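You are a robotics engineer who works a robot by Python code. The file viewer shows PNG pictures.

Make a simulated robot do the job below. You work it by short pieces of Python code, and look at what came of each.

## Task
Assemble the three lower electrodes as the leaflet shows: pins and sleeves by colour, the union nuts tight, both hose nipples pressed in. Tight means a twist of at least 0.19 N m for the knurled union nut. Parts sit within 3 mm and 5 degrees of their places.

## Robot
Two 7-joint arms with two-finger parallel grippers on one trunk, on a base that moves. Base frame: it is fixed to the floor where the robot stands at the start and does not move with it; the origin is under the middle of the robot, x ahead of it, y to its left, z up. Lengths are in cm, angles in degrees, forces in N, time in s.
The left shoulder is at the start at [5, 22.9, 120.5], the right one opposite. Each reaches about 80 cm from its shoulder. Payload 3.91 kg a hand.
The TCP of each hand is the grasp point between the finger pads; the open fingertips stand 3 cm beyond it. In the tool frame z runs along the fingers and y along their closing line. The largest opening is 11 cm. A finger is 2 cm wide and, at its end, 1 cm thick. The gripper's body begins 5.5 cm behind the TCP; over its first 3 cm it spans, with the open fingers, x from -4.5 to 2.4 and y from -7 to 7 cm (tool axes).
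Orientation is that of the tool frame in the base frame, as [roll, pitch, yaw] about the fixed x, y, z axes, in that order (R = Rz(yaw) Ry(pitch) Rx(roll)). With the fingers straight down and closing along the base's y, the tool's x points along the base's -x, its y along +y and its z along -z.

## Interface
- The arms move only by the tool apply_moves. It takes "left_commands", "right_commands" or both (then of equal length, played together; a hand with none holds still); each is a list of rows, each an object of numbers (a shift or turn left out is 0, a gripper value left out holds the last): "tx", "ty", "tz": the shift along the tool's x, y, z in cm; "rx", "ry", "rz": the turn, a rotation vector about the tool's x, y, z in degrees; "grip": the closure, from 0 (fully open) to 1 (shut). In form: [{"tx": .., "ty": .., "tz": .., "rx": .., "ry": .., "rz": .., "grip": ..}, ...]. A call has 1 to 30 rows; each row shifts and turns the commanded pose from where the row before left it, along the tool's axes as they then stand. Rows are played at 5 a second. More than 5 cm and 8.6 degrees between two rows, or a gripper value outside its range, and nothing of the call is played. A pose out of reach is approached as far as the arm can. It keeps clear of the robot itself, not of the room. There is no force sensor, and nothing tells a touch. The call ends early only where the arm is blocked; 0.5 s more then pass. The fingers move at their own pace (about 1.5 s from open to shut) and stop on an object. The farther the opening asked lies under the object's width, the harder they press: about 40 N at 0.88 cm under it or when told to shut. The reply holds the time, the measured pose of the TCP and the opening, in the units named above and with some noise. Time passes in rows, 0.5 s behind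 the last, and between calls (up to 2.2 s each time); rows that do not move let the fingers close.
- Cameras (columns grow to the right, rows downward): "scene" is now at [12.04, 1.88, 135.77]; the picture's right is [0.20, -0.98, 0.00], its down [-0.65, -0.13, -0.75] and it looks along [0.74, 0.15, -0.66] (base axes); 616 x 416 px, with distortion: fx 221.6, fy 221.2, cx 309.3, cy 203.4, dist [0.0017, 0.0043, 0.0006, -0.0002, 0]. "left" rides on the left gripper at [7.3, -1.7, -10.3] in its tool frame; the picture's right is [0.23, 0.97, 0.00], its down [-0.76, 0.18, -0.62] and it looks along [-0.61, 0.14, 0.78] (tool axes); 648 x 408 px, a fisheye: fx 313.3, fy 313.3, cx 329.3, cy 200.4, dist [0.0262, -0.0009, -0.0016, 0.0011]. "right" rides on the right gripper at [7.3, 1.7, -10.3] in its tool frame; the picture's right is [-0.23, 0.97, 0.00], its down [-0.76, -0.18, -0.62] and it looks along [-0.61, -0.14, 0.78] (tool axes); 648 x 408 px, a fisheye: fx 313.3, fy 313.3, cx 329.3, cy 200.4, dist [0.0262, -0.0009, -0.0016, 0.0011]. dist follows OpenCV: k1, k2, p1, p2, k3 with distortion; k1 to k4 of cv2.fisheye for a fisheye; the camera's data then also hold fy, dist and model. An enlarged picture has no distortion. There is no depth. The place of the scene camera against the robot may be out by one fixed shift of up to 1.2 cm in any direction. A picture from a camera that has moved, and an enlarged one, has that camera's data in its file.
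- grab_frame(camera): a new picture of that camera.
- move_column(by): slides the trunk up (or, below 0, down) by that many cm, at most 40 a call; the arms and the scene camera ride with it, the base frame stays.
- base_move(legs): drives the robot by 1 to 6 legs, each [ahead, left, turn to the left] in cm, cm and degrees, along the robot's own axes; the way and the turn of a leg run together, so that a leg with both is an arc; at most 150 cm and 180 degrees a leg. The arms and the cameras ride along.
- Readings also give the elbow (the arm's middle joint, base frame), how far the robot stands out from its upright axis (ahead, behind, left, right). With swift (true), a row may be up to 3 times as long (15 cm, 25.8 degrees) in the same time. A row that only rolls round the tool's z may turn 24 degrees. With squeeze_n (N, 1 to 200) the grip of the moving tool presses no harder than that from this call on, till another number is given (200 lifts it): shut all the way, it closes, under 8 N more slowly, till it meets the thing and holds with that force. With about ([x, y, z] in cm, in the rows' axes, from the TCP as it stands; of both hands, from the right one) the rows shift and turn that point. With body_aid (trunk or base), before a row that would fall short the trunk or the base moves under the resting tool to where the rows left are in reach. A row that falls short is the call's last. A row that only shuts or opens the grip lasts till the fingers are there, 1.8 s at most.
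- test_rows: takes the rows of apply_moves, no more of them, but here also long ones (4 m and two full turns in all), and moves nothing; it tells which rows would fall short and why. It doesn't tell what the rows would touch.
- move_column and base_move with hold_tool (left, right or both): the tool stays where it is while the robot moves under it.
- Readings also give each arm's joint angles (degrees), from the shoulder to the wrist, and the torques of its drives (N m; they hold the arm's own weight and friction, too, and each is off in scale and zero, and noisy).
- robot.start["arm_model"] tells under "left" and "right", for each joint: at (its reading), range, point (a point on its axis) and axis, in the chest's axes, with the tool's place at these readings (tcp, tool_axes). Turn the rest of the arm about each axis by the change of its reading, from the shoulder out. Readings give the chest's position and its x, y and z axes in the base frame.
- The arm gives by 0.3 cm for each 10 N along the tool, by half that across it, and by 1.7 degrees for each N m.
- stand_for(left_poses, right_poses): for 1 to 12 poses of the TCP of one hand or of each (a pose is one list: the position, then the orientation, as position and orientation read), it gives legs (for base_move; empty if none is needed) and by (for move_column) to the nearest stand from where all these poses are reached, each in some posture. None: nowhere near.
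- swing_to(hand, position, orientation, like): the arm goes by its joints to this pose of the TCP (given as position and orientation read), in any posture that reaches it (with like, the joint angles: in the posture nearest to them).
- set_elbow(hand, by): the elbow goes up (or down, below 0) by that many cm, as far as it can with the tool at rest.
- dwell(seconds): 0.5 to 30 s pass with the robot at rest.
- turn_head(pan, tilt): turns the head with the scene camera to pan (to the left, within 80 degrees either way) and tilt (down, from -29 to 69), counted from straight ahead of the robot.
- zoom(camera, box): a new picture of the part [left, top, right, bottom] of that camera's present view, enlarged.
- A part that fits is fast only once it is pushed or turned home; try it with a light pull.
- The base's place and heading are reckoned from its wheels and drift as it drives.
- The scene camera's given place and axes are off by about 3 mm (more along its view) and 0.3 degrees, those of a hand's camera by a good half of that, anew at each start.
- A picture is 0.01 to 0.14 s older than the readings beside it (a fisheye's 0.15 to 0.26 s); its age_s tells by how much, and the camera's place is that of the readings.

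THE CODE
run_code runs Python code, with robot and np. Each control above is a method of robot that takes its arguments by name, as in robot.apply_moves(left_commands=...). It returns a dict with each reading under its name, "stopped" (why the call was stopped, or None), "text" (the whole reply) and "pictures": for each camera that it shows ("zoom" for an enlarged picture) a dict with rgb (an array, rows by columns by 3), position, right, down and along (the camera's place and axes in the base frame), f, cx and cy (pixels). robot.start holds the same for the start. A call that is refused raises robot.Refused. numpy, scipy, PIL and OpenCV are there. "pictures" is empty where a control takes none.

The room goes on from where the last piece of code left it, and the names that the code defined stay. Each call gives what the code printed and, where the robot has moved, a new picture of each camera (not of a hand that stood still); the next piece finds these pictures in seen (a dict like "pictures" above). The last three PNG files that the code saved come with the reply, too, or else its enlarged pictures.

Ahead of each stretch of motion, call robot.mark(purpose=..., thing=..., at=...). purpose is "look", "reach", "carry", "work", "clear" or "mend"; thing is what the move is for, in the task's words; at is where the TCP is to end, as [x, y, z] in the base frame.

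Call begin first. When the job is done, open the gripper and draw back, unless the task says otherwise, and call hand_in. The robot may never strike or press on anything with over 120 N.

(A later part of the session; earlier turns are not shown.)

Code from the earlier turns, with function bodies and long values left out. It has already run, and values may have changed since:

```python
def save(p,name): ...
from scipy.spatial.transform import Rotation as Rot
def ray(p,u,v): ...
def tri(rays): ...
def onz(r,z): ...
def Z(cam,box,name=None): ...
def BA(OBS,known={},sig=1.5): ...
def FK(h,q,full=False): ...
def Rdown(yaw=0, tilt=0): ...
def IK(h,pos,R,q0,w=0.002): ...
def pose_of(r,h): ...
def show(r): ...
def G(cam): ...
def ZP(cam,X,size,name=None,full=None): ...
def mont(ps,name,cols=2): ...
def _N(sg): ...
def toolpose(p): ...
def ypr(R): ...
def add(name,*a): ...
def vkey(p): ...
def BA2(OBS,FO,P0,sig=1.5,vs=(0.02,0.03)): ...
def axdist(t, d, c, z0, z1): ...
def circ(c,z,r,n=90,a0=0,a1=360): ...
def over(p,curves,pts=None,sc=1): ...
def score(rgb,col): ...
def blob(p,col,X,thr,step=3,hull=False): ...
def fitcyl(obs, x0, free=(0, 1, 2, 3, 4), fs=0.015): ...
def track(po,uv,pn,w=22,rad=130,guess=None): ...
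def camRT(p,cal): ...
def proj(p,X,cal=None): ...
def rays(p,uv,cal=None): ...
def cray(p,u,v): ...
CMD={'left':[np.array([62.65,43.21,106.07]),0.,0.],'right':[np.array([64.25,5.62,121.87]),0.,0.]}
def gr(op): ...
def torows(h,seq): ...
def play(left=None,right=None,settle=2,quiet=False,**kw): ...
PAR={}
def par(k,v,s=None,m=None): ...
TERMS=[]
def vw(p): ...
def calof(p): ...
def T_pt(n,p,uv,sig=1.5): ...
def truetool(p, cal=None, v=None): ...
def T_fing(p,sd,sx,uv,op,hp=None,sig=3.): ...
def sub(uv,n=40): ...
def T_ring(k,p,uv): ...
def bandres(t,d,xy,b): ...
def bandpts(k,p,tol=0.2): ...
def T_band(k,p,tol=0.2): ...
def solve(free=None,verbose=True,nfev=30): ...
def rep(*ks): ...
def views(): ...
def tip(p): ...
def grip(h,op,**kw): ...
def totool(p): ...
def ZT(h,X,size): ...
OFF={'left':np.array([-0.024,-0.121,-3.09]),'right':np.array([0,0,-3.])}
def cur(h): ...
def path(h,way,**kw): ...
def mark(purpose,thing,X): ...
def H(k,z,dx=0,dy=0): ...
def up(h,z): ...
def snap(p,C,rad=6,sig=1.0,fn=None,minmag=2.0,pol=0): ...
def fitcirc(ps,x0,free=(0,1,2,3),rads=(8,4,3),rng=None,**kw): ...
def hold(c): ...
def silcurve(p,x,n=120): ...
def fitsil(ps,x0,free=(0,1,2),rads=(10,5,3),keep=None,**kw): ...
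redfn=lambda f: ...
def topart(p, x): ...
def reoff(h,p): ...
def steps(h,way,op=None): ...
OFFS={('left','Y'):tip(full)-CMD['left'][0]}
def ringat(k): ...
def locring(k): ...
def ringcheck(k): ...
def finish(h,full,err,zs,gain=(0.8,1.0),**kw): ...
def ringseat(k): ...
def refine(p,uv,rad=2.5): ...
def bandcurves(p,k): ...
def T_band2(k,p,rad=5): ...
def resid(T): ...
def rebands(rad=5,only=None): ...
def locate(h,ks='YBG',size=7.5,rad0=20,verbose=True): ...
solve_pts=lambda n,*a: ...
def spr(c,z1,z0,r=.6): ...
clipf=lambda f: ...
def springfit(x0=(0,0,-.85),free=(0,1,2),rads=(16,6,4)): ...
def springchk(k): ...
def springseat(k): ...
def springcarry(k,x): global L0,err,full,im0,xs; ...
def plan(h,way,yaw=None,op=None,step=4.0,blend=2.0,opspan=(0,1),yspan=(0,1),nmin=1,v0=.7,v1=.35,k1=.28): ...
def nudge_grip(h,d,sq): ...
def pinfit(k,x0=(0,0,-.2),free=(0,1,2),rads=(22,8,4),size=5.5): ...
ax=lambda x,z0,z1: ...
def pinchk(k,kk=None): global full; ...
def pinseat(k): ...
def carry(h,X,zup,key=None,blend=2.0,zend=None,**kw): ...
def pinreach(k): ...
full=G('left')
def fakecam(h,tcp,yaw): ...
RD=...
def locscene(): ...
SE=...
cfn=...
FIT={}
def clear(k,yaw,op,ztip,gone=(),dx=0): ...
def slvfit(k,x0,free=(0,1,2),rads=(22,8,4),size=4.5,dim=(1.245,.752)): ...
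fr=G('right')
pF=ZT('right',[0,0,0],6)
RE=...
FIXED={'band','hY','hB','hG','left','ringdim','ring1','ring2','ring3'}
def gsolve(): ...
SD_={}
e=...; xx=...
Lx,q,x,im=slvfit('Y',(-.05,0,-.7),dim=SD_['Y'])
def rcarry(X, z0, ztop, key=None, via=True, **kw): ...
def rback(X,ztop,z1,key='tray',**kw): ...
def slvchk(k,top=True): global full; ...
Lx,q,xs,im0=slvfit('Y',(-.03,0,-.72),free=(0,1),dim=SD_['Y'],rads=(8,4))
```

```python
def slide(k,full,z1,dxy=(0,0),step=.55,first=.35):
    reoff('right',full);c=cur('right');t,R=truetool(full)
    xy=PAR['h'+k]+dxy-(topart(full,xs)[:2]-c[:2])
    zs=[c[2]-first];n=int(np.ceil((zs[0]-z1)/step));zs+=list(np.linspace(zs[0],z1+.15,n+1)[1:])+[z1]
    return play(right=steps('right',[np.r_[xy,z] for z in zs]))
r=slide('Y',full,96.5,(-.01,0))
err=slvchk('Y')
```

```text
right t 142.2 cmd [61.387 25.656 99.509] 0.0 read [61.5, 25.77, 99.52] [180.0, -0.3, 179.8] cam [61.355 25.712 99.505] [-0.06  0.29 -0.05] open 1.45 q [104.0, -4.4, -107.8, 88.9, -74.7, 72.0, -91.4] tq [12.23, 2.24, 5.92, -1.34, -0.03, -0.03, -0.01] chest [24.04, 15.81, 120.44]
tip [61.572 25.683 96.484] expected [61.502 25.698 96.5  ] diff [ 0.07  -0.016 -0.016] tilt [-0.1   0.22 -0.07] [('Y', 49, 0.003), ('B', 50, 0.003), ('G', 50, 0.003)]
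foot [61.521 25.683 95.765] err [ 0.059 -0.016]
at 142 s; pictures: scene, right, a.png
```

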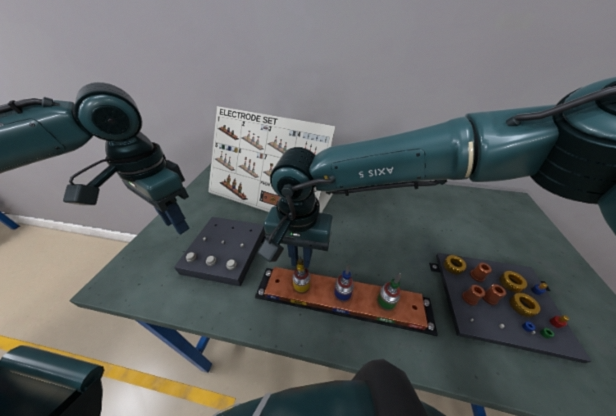

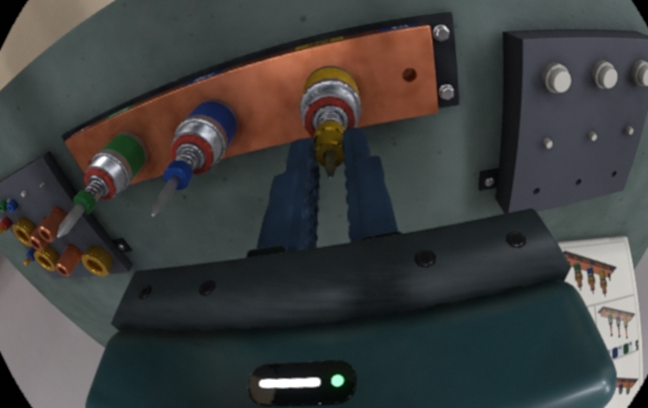

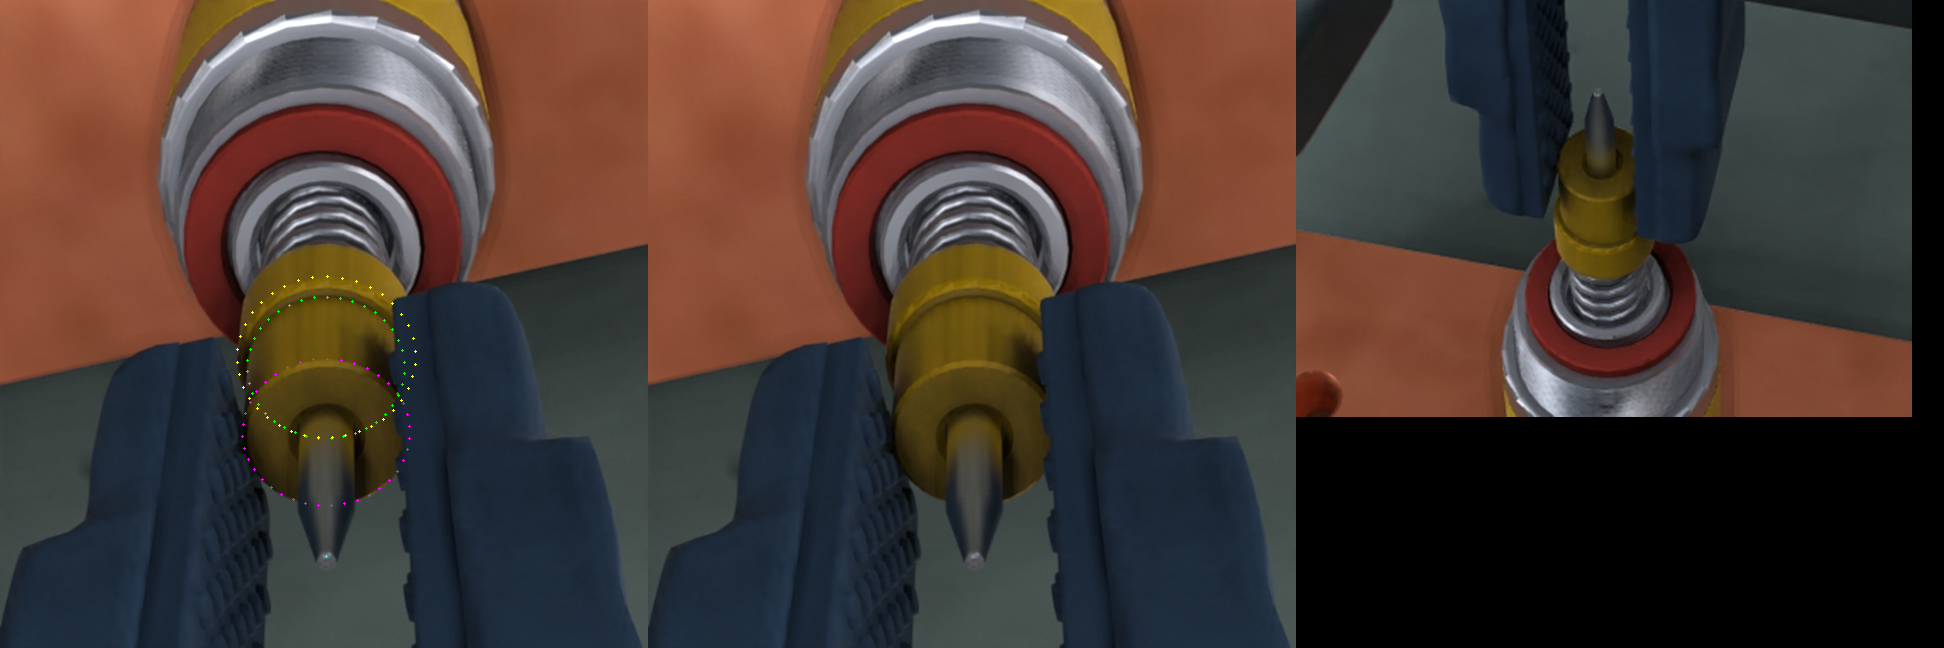

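```python
def slvseat(k):
    full,ims=locate('right');OFFS['right',k]=tip(full)-CMD['right'][0];OFF['right']=OFFS['right',k].copy()
    p=ZP('right',H(k,96.3),6,full=full);c=PAR['h'+k]
    return over(p,[circ(c,95.68,.75,40),circ(c,96.88,.75,40),np.r_[c,98.98]]),ZP('scene',H(k,96),7)
mark('clear','sleeve',H('Y',96.5))
r=grip('right',2.5,settle=1)
a=slvseat('Y')
X=np.r_[FIT['slG'][:2],88.6];mark('reach','sleeve',np.r_[X[:2],87.3])
s=rback(X,102,93.5,yaw=-70,yspan=(.2,.85))
print(len(s),robot.test_rows(right_commands=torows('right',s)[:30])['text'])
r=play(right=s)
Lx,q,x,im=slvfit('G',(0,0,-2.0),dim=SD_['G'],size=6)
mont(list(a)+[im],'a.png',3)
```

```text
right t 143.0 cmd [61.387 25.656 99.509] 0.0 read [61.5, 25.76, 99.52] [180.0, -0.3, 179.8] cam [61.357 25.702 99.516] [-0.06  0.29 -0.05] open 2.54 q [104.0, -4.4, -107.8, 88.9, -74.7, 72.0, -91.4] tq [11.84, 1.92, 6.11, -1.31, -0.01, -0.03, -0.03] chest [24.04, 15.81, 120.44]
tip [61.572 25.676 96.489] expected [61.502 25.698 96.5  ] diff [ 0.07  -0.022 -0.011] tilt [-0.1   0.21 -0.05] [('Y', 48, 0.003), ('B', 50, 0.003), ('G', 50, 0.004)]
23 every row is in reach
right t 148.1 cmd [ 61.713 -24.017  91.635] -70.0 read [61.8, -23.96, 91.59] [-179.9, -0.1, 110.0] cam [ 61.527 -23.921  91.603] [ 0.11  0.19 -0.01] open 2.54 q [106.1, 78.0, -126.7, 110.4, -94.1, 69.4, -77.9] tq [7.75, -2.15, 6.04, 0.68, -0.02, 0.01, -0.03] chest [24.01, 15.79, 120.27]
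part in hand [ 0.161  0.069 -2.062  1.231  0.745] 0.002 109
at 148 s; pictures: scene, right, a.png
```

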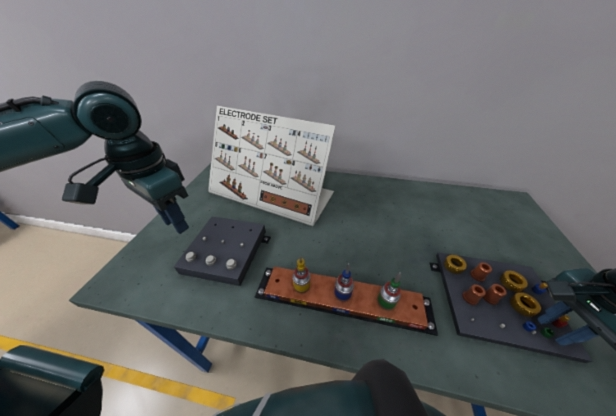

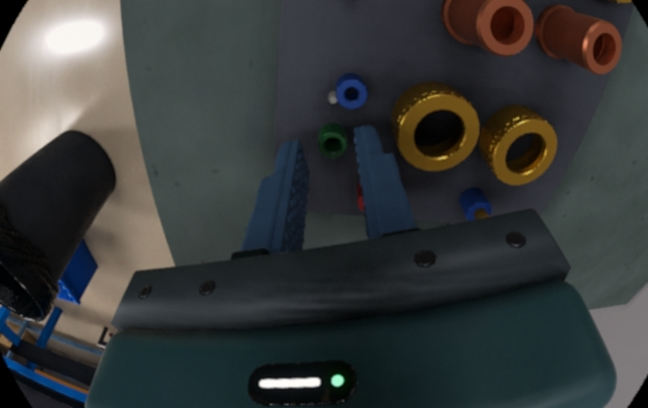

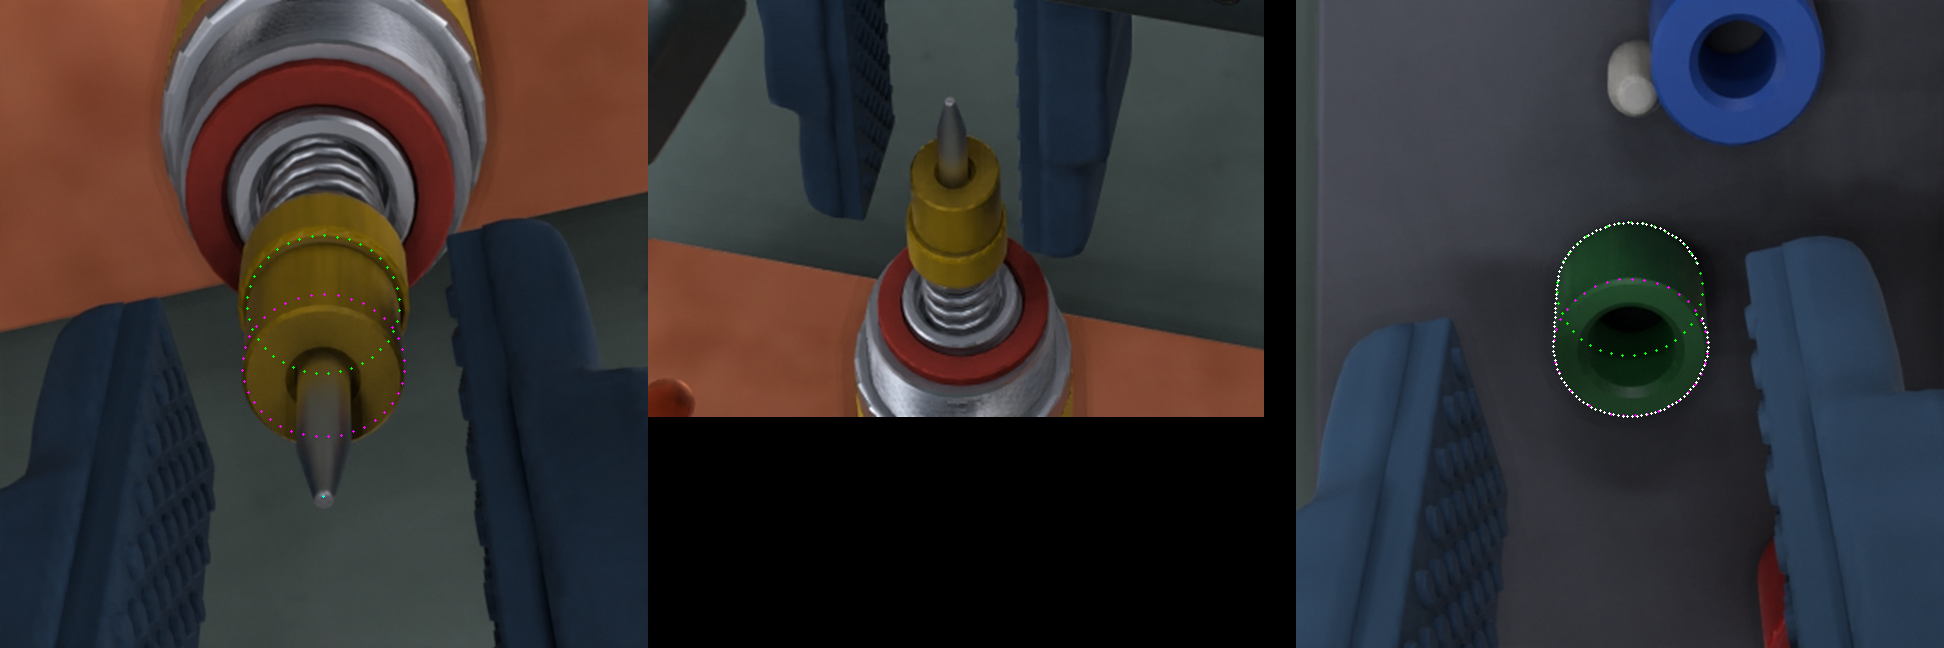

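```python
def toolshift(h,d):
    return Rot.from_euler('z',CMD[h][1],degrees=True).apply(np.array(d,float))
r=play(right=plan('right',[CMD['right'][0]+toolshift('right',[x[0],x[1],x[2]+.5])]))
Lx,q,x,im=slvfit('G',(0,0,-.5),dim=SD_['G'])
mont([im,Lx],'a.png')
```

```text
right t 149.4 cmd [ 61.832 -24.144  90.073] -70.0 read [61.88, -24.01, 89.97] [-179.9, -0.1, 110.0] cam [ 61.577 -24.012  89.933] [ 0.11  0.23 -0.03] open 2.54 q [99.1, 77.5, -122.0, 108.9, -95.7, 67.6, -78.0] tq [7.43, -1.62, 5.84, 0.52, 0.02, -0.02, 0.0] chest [24.09, 15.82, 120.28]
part in hand [ 0.044 -0.016 -0.544  1.231  0.745] 0.0035 101
at 149 s; pictures: scene, right, a.png
```

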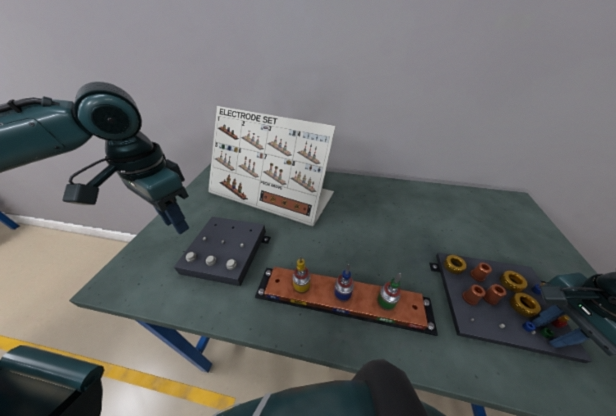

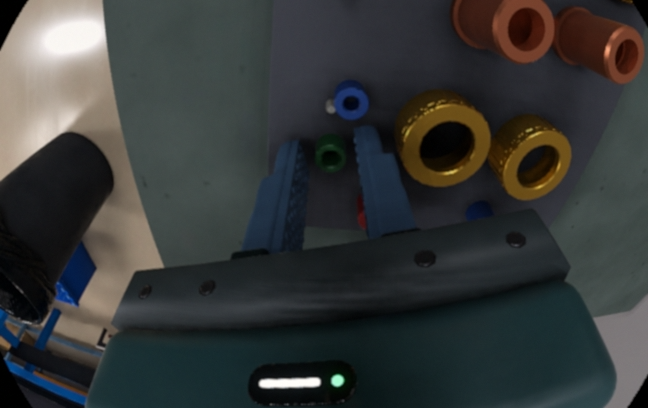

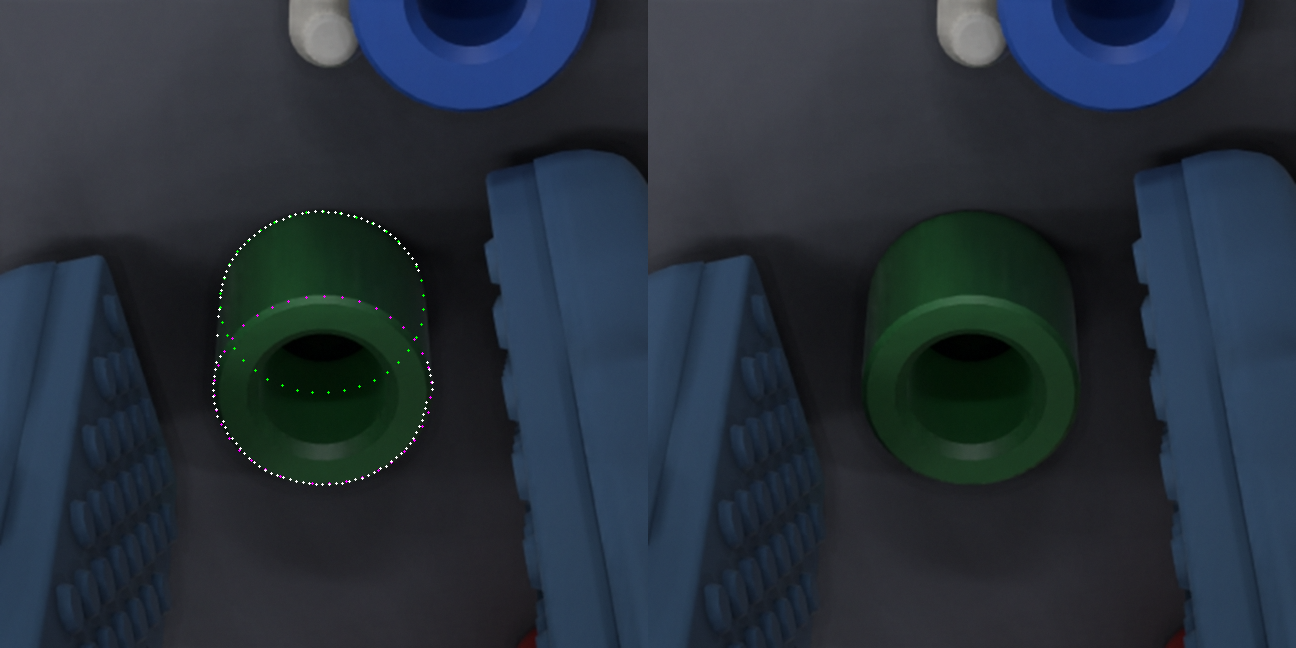

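```python
NC1=Z('right',[385,80,500,195]);NB1=Z('right',[480,105,585,210])
nudge_grip('right',[0,0,0],10)
Lx,q,xs,im0=slvfit('G',(.03,0,-.52),free=(0,1),dim=SD_['G'],rads=(8,4))
mark('carry','sleeve',H('G',96.3))
r=play(right=rcarry(H('G',99.55-xs[2],-xs[0],0),93.5,102.5,'G',yaw=0,yspan=(.1,.8)),settle=2)
err=slvchk('G');mont([NC1,NB1],'b.png')
```

```text
opening 1.42
part in hand [ 0.032 -0.006 -0.52   1.231  0.745] 0.002 64
right t 155.3 cmd [ 61.294   6.713 103.09 ] 0.0 read [61.42, 6.87, 102.99] [-179.9, -0.2, -180.0] cam [ 61.215   6.851 103.09 ] [-0.05  0.25  0.01] open 1.42 q [106.6, 32.2, -105.1, 116.8, -79.9, 78.5, -98.4] tq [10.64, -0.41, 5.8, -0.8, -0.04, -0.04, 0.01] chest [24.09, 15.82, 120.29]
tip [ 61.386   6.772 100.02 ] expected [ 61.48    6.733 100.07 ] diff [-0.094  0.039 -0.05 ] tilt [-0.12  0.18  0.06] [('Y', 50, 0.004), ('B', 50, 0.005), ('G', 50, 0.003)]
foot [61.417  6.764 99.5  ] err [-0.095  0.031]
at 155 s; pictures: scene, right, a.png, b.png
```

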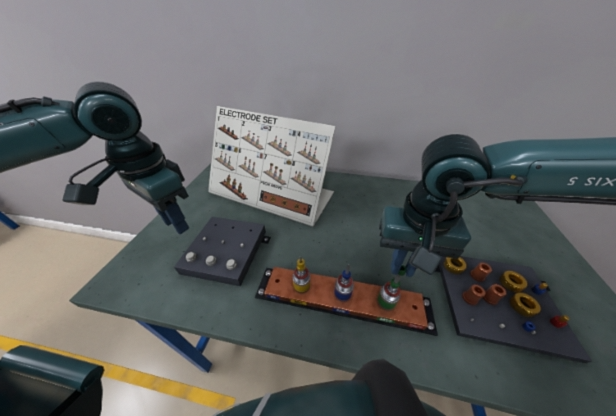

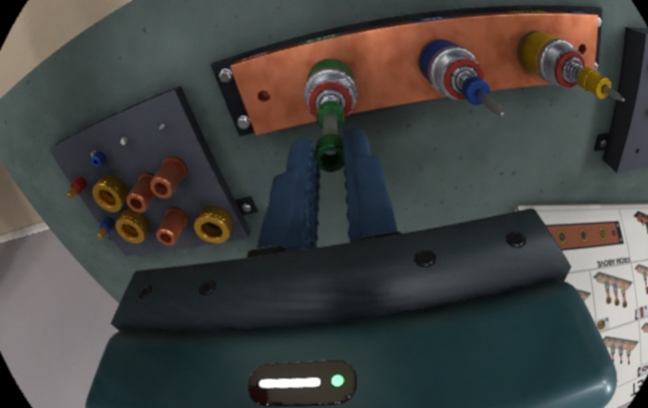

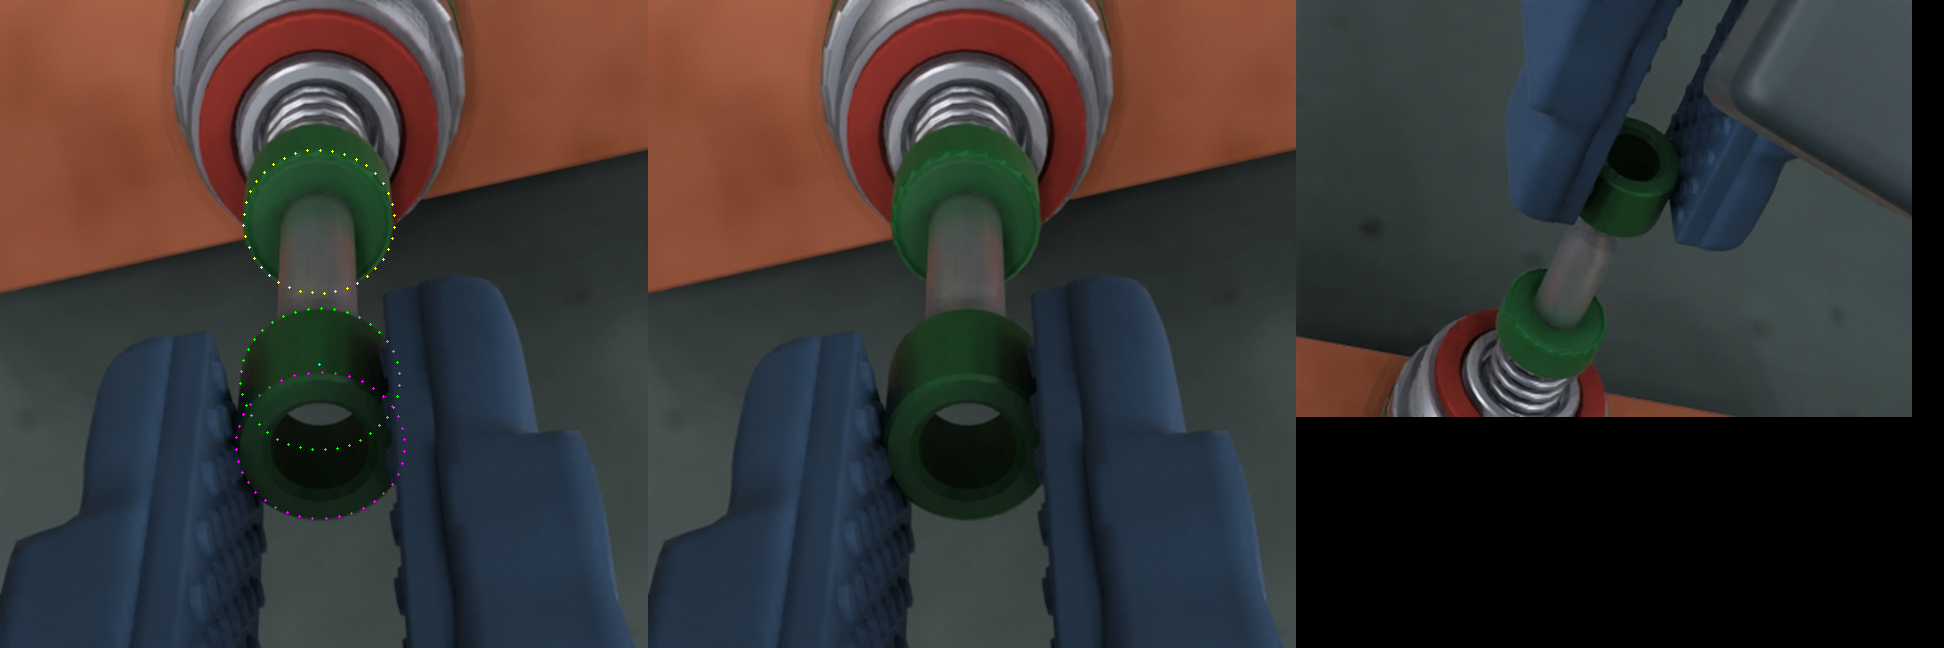

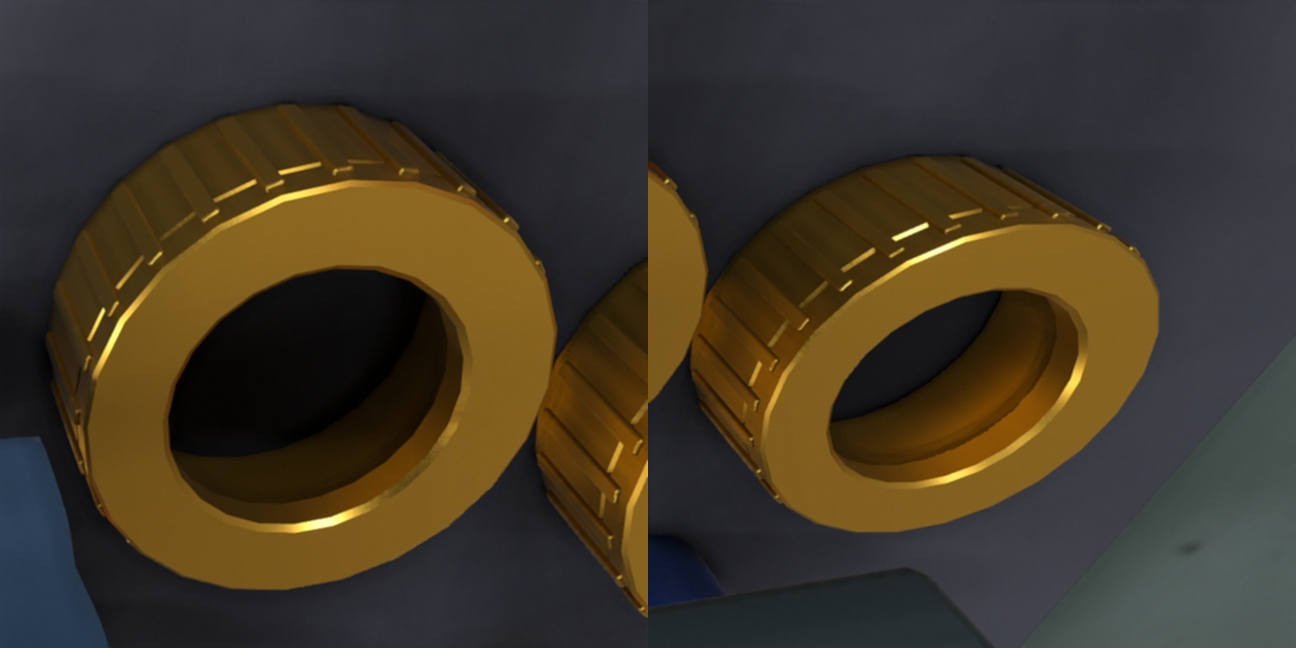

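```python
r=slide('G',full,95.78-xs[2],(-.02,0))
err=slvchk('G')
```

```text
right t 157.6 cmd [61.369  6.681 99.37 ] 0.0 read [61.49, 6.96, 99.31] [-179.9, -0.2, -180.0] cam [61.301  6.81  99.365] [-0.11  0.23  0.08] open 1.42 q [102.5, 31.5, -107.8, 116.6, -85.1, 75.4, -97.4] tq [11.21, 0.58, 6.12, -0.26, 0.01, -0.02, -0.02] chest [24.09, 15.82, 120.29]
tip [61.486  6.807 96.301] expected [61.462  6.74  96.3  ] diff [0.024 0.066 0.001] tilt [-0.14  0.18  0.08] [('Y', 50, 0.004), ('B', 50, 0.004), ('G', 50, 0.003)]
foot [61.516  6.799 95.781] err [0.004 0.066]
at 158 s; pictures: scene, right, a.png
```

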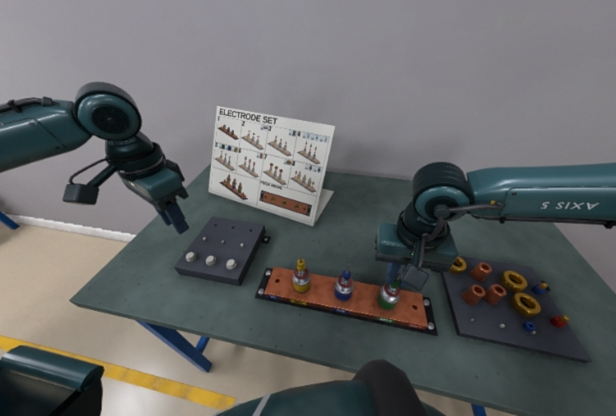

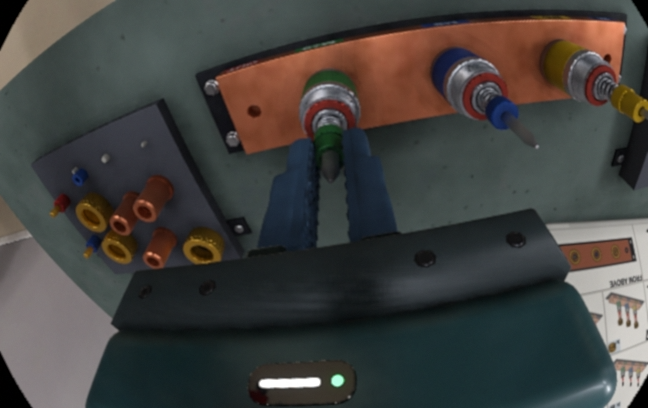

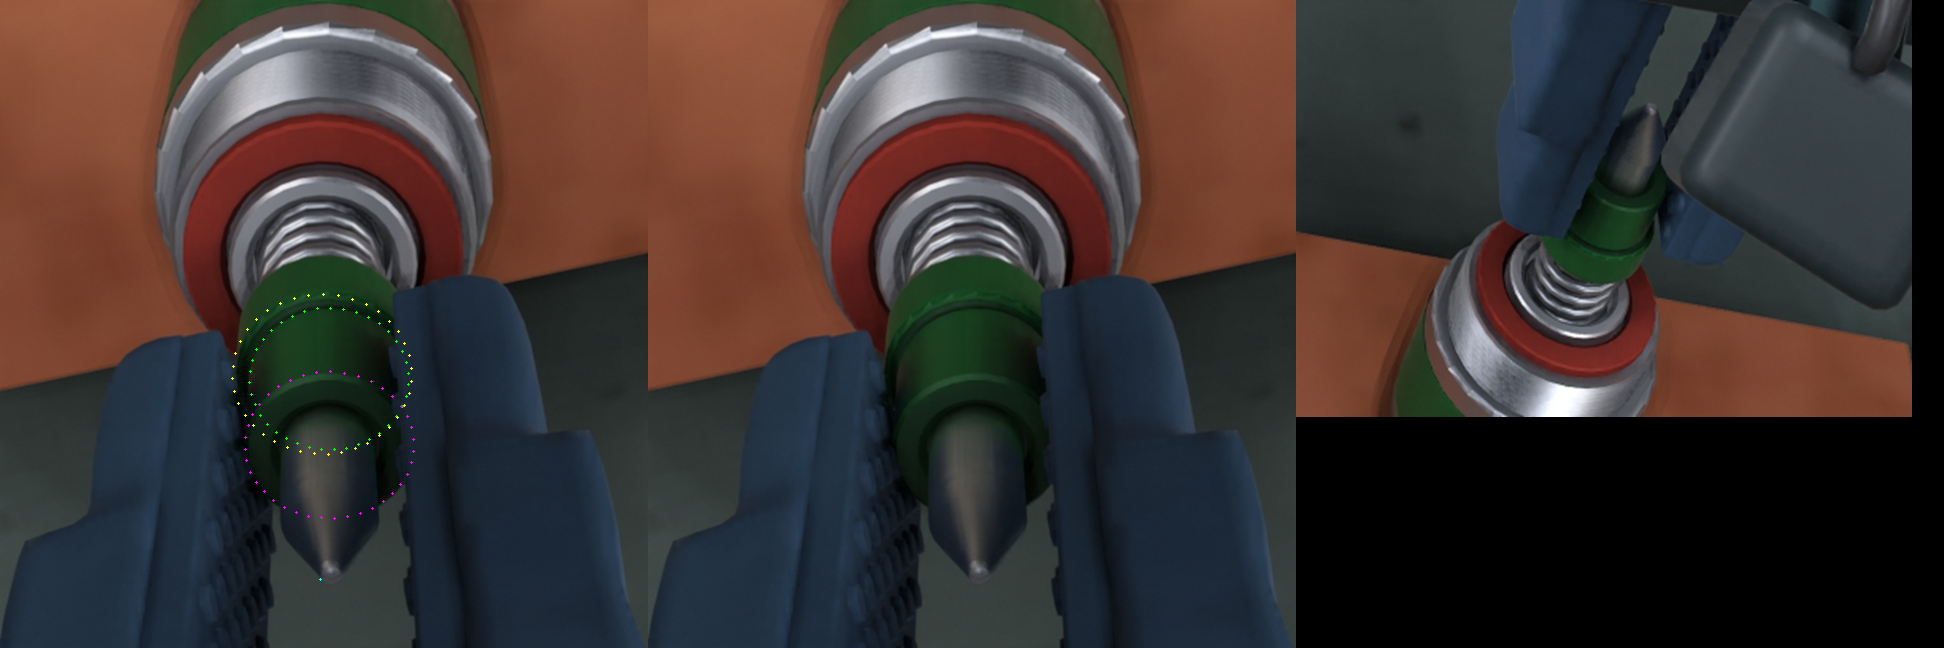

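```python
mark('clear','sleeve',H('G',96.3))
r=grip('right',2.5,settle=1)
a=slvseat('G')
X=np.r_[FIT['slB'][:2]+[.1,0],88.6];mark('reach','sleeve',np.r_[X[:2],87.3])
r=play(right=rback(X,101.5,93.5))
Lx,q,x,im=slvfit('B',(-.1,0,-2.0),dim=SD_['B'],size=6)
mont(list(a)+[im],'a.png',3)
```

```text
right t 158.4 cmd [61.369  6.681 99.37 ] 0.0 read [61.49, 6.96, 99.31] [-179.9, -0.2, -180.0] cam [61.301  6.81  99.364] [-0.11  0.23  0.08] open 2.52 q [102.5, 31.5, -107.8, 116.6, -85.1, 75.4, -97.4] tq [11.07, -0.06, 5.84, -0.4, -0.02, -0.02, -0.01] chest [24.09, 15.82, 120.29]
tip [61.48   6.791 96.302] expected [61.462  6.74  96.3  ] diff [0.019 0.05  0.002] tilt [-0.13  0.18  0.07] [('Y', 50, 0.004), ('B', 50, 0.004), ('G', 50, 0.003)]
right t 162.5 cmd [ 62.376 -21.172  91.635] 0.0 read [62.51, -21.01, 91.63] [-179.9, -0.2, -179.9] cam [ 62.135 -21.136  91.547] [-0.04  0.2   0.01] open 2.52 q [98.4, 74.6, -118.7, 111.6, -95.7, 70.2, -142.7] tq [7.32, -1.27, 5.85, 0.62, -0.05, -0.09, -0.03] chest [24.09, 15.74, 120.52]
part in hand [ 0.052 -0.06  -2.099  1.226  0.75 ] 0.0028 112
at 163 s; pictures: scene, right, a.png
```

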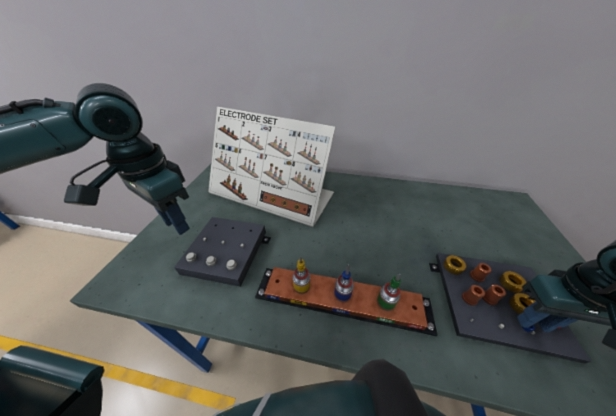

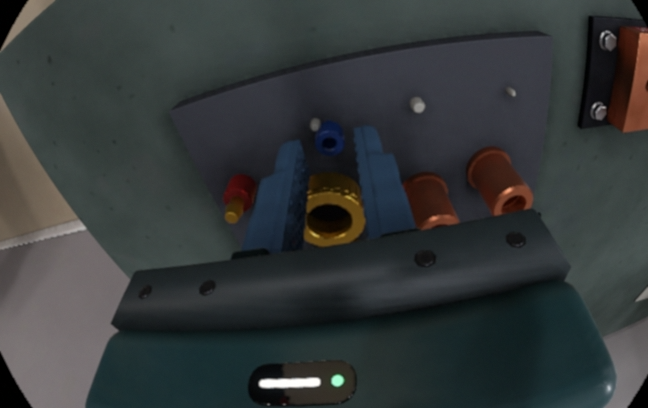

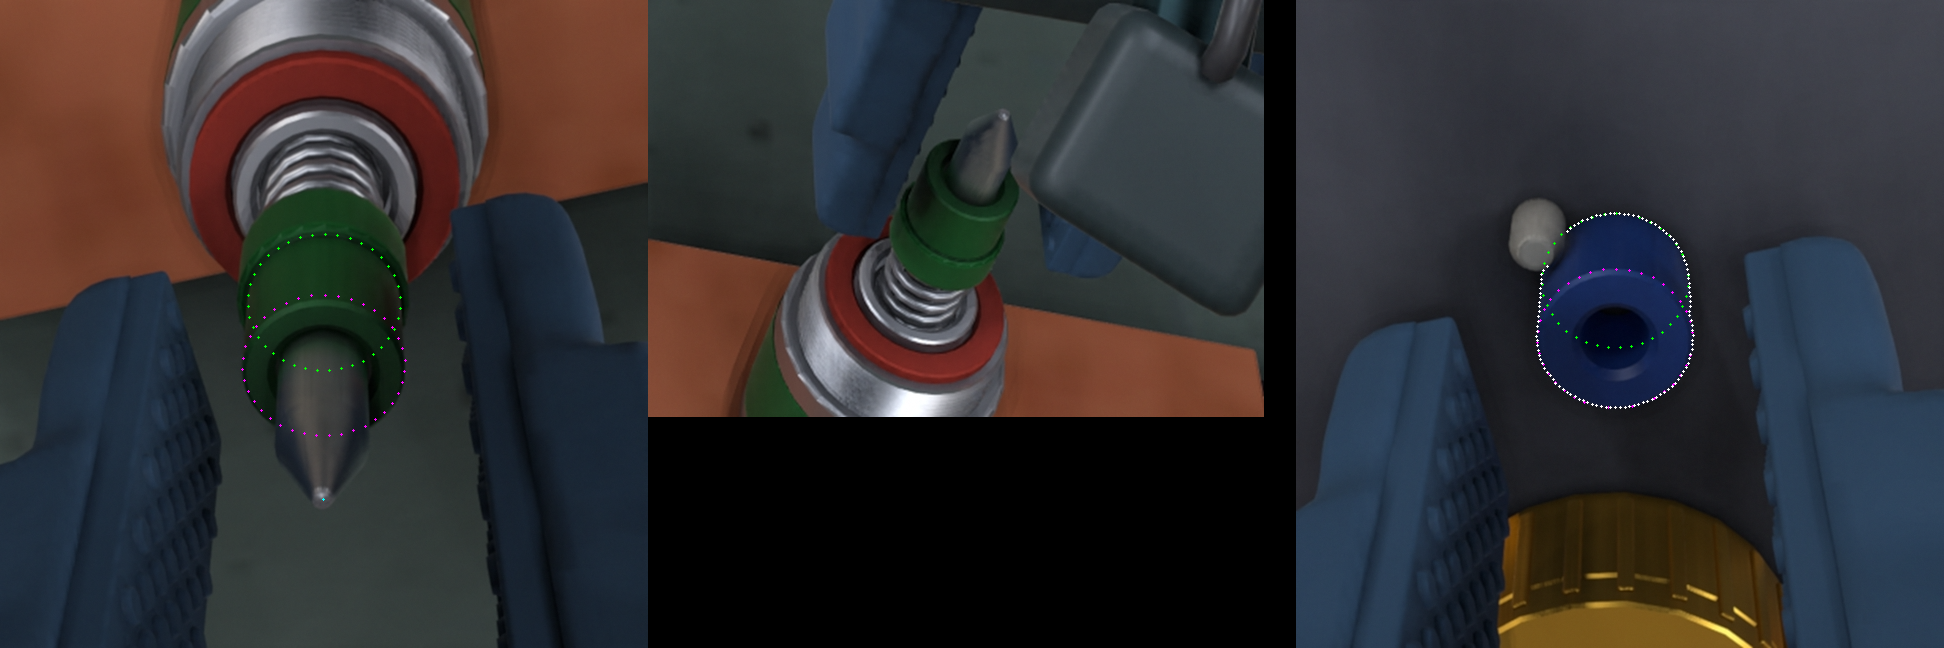

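```python
r=play(right=plan('right',[CMD['right'][0]+toolshift('right',[.03,x[1]+.02,-2.06+.70])]))
Lx,q,x,im=slvfit('B',(0,0,-.7),dim=SD_['B'])
mont([im,Lx],'a.png')
```

```text
right t 163.6 cmd [ 62.406 -21.211  90.275] 0.0 read [62.35, -21.22, 90.2] [-179.9, -0.2, -180.0] cam [ 62.204 -21.144  90.066] [-0.04  0.2   0.03] open 2.52 q [96.4, 73.8, -119.3, 110.6, -96.7, 67.9, -142.5] tq [7.65, -1.28, 5.82, 0.61, -0.08, -0.06, 0.02] chest [24.09, 15.75, 120.52]
part in hand [ 0.041  0.015 -0.749  1.226  0.75 ] 0.003 111
at 164 s; pictures: scene, right, a.png
```

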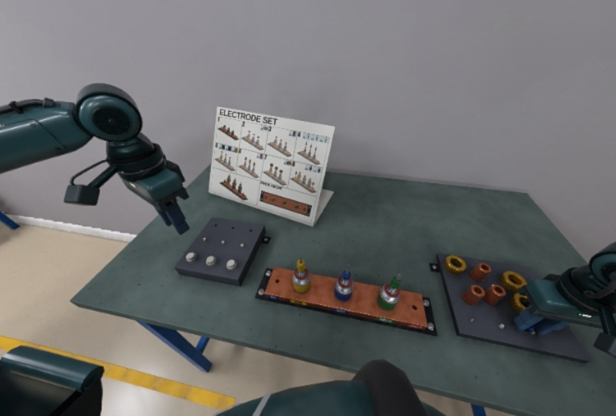

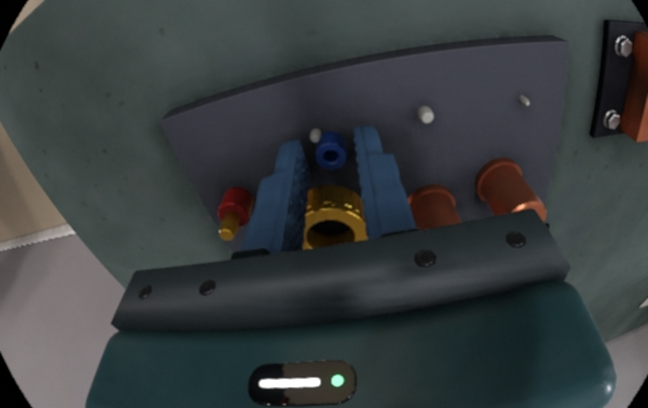

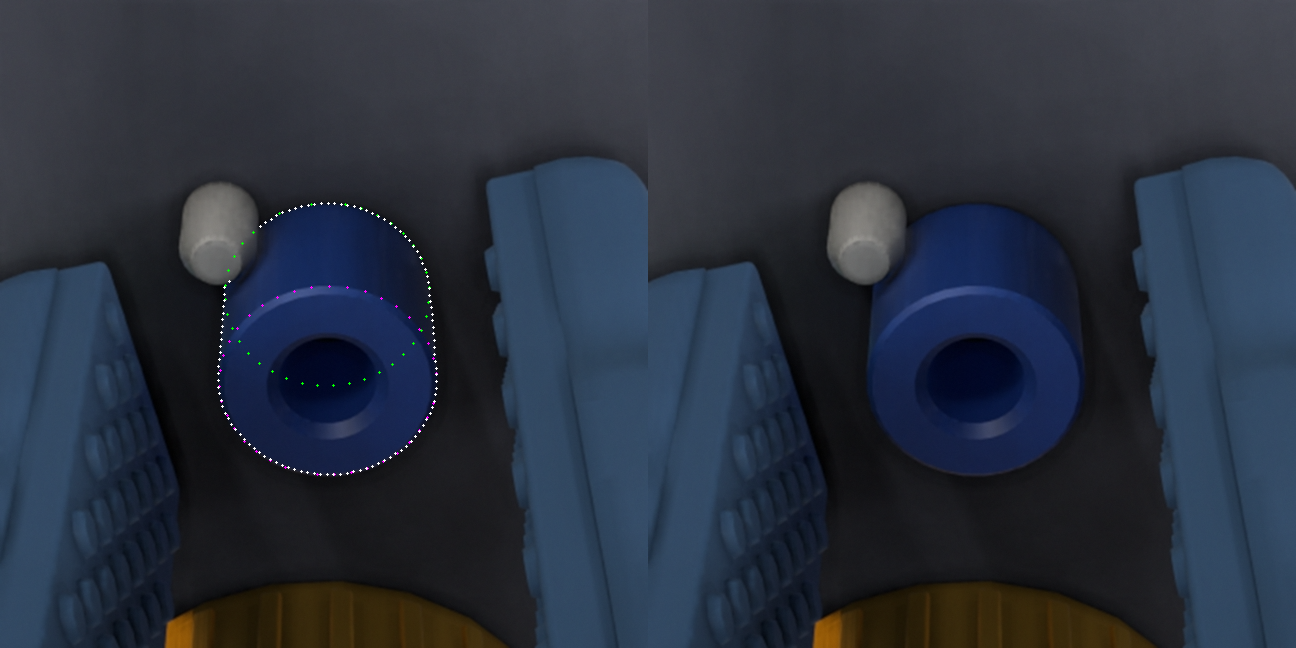

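```python
nudge_grip('right',[0,0,0],10)
Lx,q,xs,im0=slvfit('B',(.02,0,-.71),free=(0,1),dim=SD_['B'],rads=(8,4))
OFFS['right','B']=(OFFS['right','Y']+OFFS['right','G'])/2
mark('carry','sleeve',H('B',96.5))
r=play(right=rcarry(H('B',99.55-xs[2],-xs[0],0),94,102.5,'B'),settle=2)
err=slvchk('B')
```

```text
opening 1.42
part in hand [ 0.156  0.003 -0.71   1.226  0.75 ] 0.0052 74
right t 169.5 cmd [ 61.184  16.155 103.304] 0.0 read [61.32, 16.27, 103.18] [-179.9, -0.1, 180.0] cam [ 61.146  16.281 103.137] [-0.14  0.21  0.13] open 1.41 q [105.4, 14.5, -102.8, 105.8, -77.6, 77.9, -91.9] tq [11.48, 1.37, 6.26, -1.01, 0.01, -0.03, -0.03] chest [24.09, 15.74, 120.51]
tip [ 61.318  16.226 100.219] expected [ 61.332  16.22  100.26 ] diff [-0.015  0.007 -0.041] tilt [-0.16  0.13  0.09] [('Y', 50, 0.004), ('B', 50, 0.004), ('G', 50, 0.003)]
foot [61.472 16.227 99.509] err [-0.016  0.007]
at 170 s; pictures: scene, right, a.png
```

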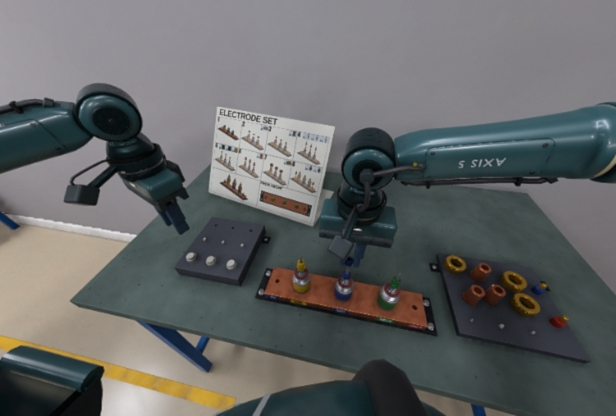

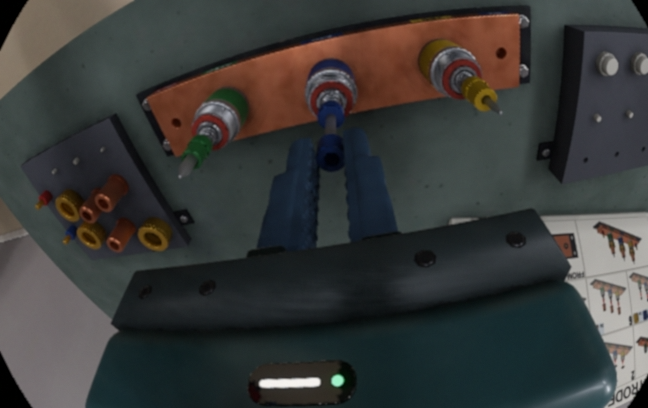

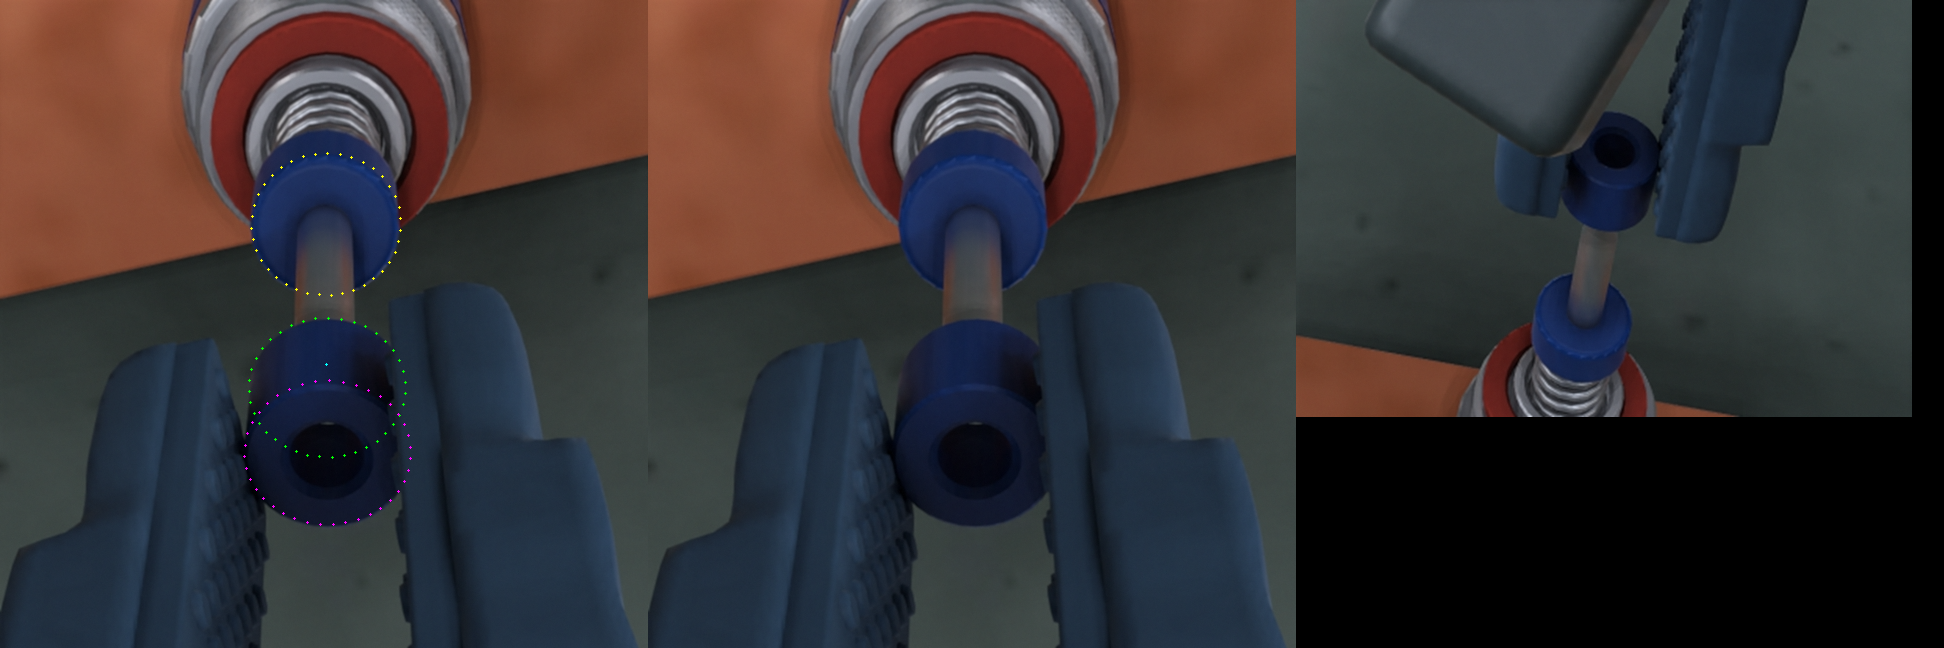

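```python
r=slide('B',full,95.78-xs[2],(-.015,-.015))
err=slvchk('B')
gone=('slY','slB','slG')
for k,g2 in (('capB',()),('capC',()),('capA',()),('capC',('capB',)),('capA',('capB','capC'))):
    print(k,g2,[(y,)+clear(k,y,3.6,88.3,gone+g2) for y in range(10,-131,-15)])
gone+=('capA','capB','capC')
for k,g2 in (('nutA',()),('nutB',()),('nutC',()),('nutB',('nutC',)),('nutC',('nutB',))):
    print(k,g2,[(y,)+clear(k,y,5.3,87.3,gone+g2) for y in range(10,-131,-10)])
```

```text
right t 171.8 cmd [61.185 16.133 99.575] 0.0 read [61.28, 16.25, 99.6] [-179.9, 0.0, -179.9] cam [61.123 16.269 99.46 ] [-0.16  0.12  0.14] open 1.41 q [102.6, 13.5, -106.6, 105.8, -81.4, 73.9, -90.9] tq [11.53, 1.32, 5.94, -0.66, 0.0, 0.0, 0.0] chest [24.09, 15.74, 120.49]
tip [61.322 16.24  96.534] expected [61.319 16.204 96.49 ] diff [0.004 0.036 0.044] tilt [-0.17  0.05  0.12] [('Y', 50, 0.004), ('B', 50, 0.003), ('G', 50, 0.003)]
foot [61.478 16.241 95.824] err [-0.011  0.021]
capB () [(10, 0.31, 'capC'), (-5, 0.14, 'capC'), (-20, 0.38, 'capC'), (-35, 1.01, 'capC'), (-50, 1.67, 'capC'), (-65, 2.05, 'capC'), (-80, 2.14, 'capC'), (-95, 1.92, 'capC'), (-110, 1.41, 'capC'), (-125, 0.71, 'capC')]
capC () [(10, 0.31, 'capB'), (-5, 0.14, 'capB'), (-20, 0.38, 'capB'), (-35, 0.92, 'nutC'), (-50, 1.25, 'capA'), (-65, 1.12, 'capA'), (-80, 1.29, 'capA'), (-95, 1.15, 'capA'), (-110, 1.19, 'capA'), (-125, 0.71, 'capB')]
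capA () [(10, 0.13, 'nutA'), (-5, 0.12, 'nutA'), (-20, 0.24, 'nutA'), (-35, 0.07, 'nutA'), (-50, 0.23, 'nutA'), (-65, 0.76, 'nutA'), (-80, 1.29, 'capC'), (-95, 1.15, 'capC'), (-110, 1.19, 'capC'), (-125, 1.64, 'capC')]
capC ('capB',) [(10, 0.86, 'nutC'), (-5, 1.02, 'nutC'), (-20, 0.88, 'nutC'), (-35, 0.92, 'nutC'), (-50, 1.25, 'capA'), (-65, 1.12, 'capA'), (-80, 1.29, 'capA'), (-95, 1.15, 'capA'), (-110, 1.19, 'capA'), (-125, 1.64, 'capA')]
capA ('capB', 'capC') [(10, 0.13, 'nutA'), (-5, 0.12, 'nutA'), (-20, 0.24, 'nutA'), (-35, 0.07, 'nutA'), (-50, 0.23, 'nutA'), (-65, 0.76, 'nutA'), (-80, 1.46, 'nutA'), (-95, 1.94, 'nutA'), (-110, 2.07, 'nutA'), (-125, 1.84, 'nutA')]
nutA () [(10, 6.12, 'nutB'), (0, 6.12, 'nutB'), (-10, 6.23, 'nutB'), (-20, 6.13, 'nutB'), (-30, 6.11, 'nutB'), (-40, 6.26, 'nutB'), (-50, 6.57, 'nutB'), (-60, 7.01, 'nutB'), (-70, 7.55, 'nutB'), (-80, 8.16, 'nutB'), (-90, 8.71, 'nutB'), (-100, 8.91, 'nutB'), (-110, 8.75, 'nutB'), (-120, 8.22, 'nutB'), (-130, 7.61, 'nutB')]
nutB () [(10, 0.3, 'nipB'), (0, 0.36, 'nipB'), (-10, 0.41, 'nipB'), (-20, 0.31, 'nipB'), (-30, 0.37, 'nipB'), (-40, 0.81, 'nipB'), (-50, 0.36, 'nutC'), (-60, -0.19, 'nutC'), (-70, -0.54, 'nutC'), (-80, -0.55, 'nutC'), (-90, -0.46, 'nutC'), (-100, -0.53, 'nutC'), (-110, -0.57, 'nutC'), (-120, -0.25, 'nutC'), (-130, 0.29, 'nutC')]
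nutC () [(10, 1.38, 'nipR'), (0, 0.95, 'nipR'), (-10, 0.79, 'nipR'), (-20, 0.91, 'nipR'), (-30, 0.91, 'nipR'), (-40, 0.79, 'nipR'), (-50, 0.36, 'nutB'), (-60, -0.19, 'nutB'), (-70, -0.54, 'nutB'), (-80, -0.55, 'nutB'), (-90, -0.46, 'nutB'), (-100, -0.53, 'nutB'), (-110, -0.57, 'nutB'), (-120, -0.25, 'nutB'), (-130, 0.29, 'nutB')]
nutB ('nutC',) [(10, 0.3, 'nipB'), (0, 0.36, 'nipB'), (-10, 0.41, 'nipB'), (-20, 0.31, 'nipB'), (-30, 0.37, 'nipB'), (-40, 0.81, 'nipB'), (-50, 1.41, 'nipB'), (-60, 2.01, 'nipB'), (-70, 2.49, 'nipB'), (-80, 2.84, 'nipB'), (-90, 3.04, 'nipB'), (-100, 3.09, 'nipB'), (-110, 2.99, 'nipB'), (-120, 2.74, 'nipB'), (-130, 2.35, 'nipB')]
nutC ('nutB',) [(10, 1.38, 'nipR'), (0, 0.95, 'nipR'), (-10, 0.79, 'nipR'), (-20, 0.91, 'nipR'), (-30, 0.91, 'nipR'), (-40, 0.79, 'nipR'), (-50, 0.97, 'nipR'), (-60, 1.43, 'nipR'), (-70, 1.46, 'pegB'), (-80, 1.27, 'pegB'), (-90, 1.39, 'pegB'), (-100, 1.39, 'pegB'), (-110, 1.27, 'pegB'), (-120, 1.44, 'pegB'), (-130, 1.89, 'pegB')]
at 172 s; pictures: scene, right, a.png
```

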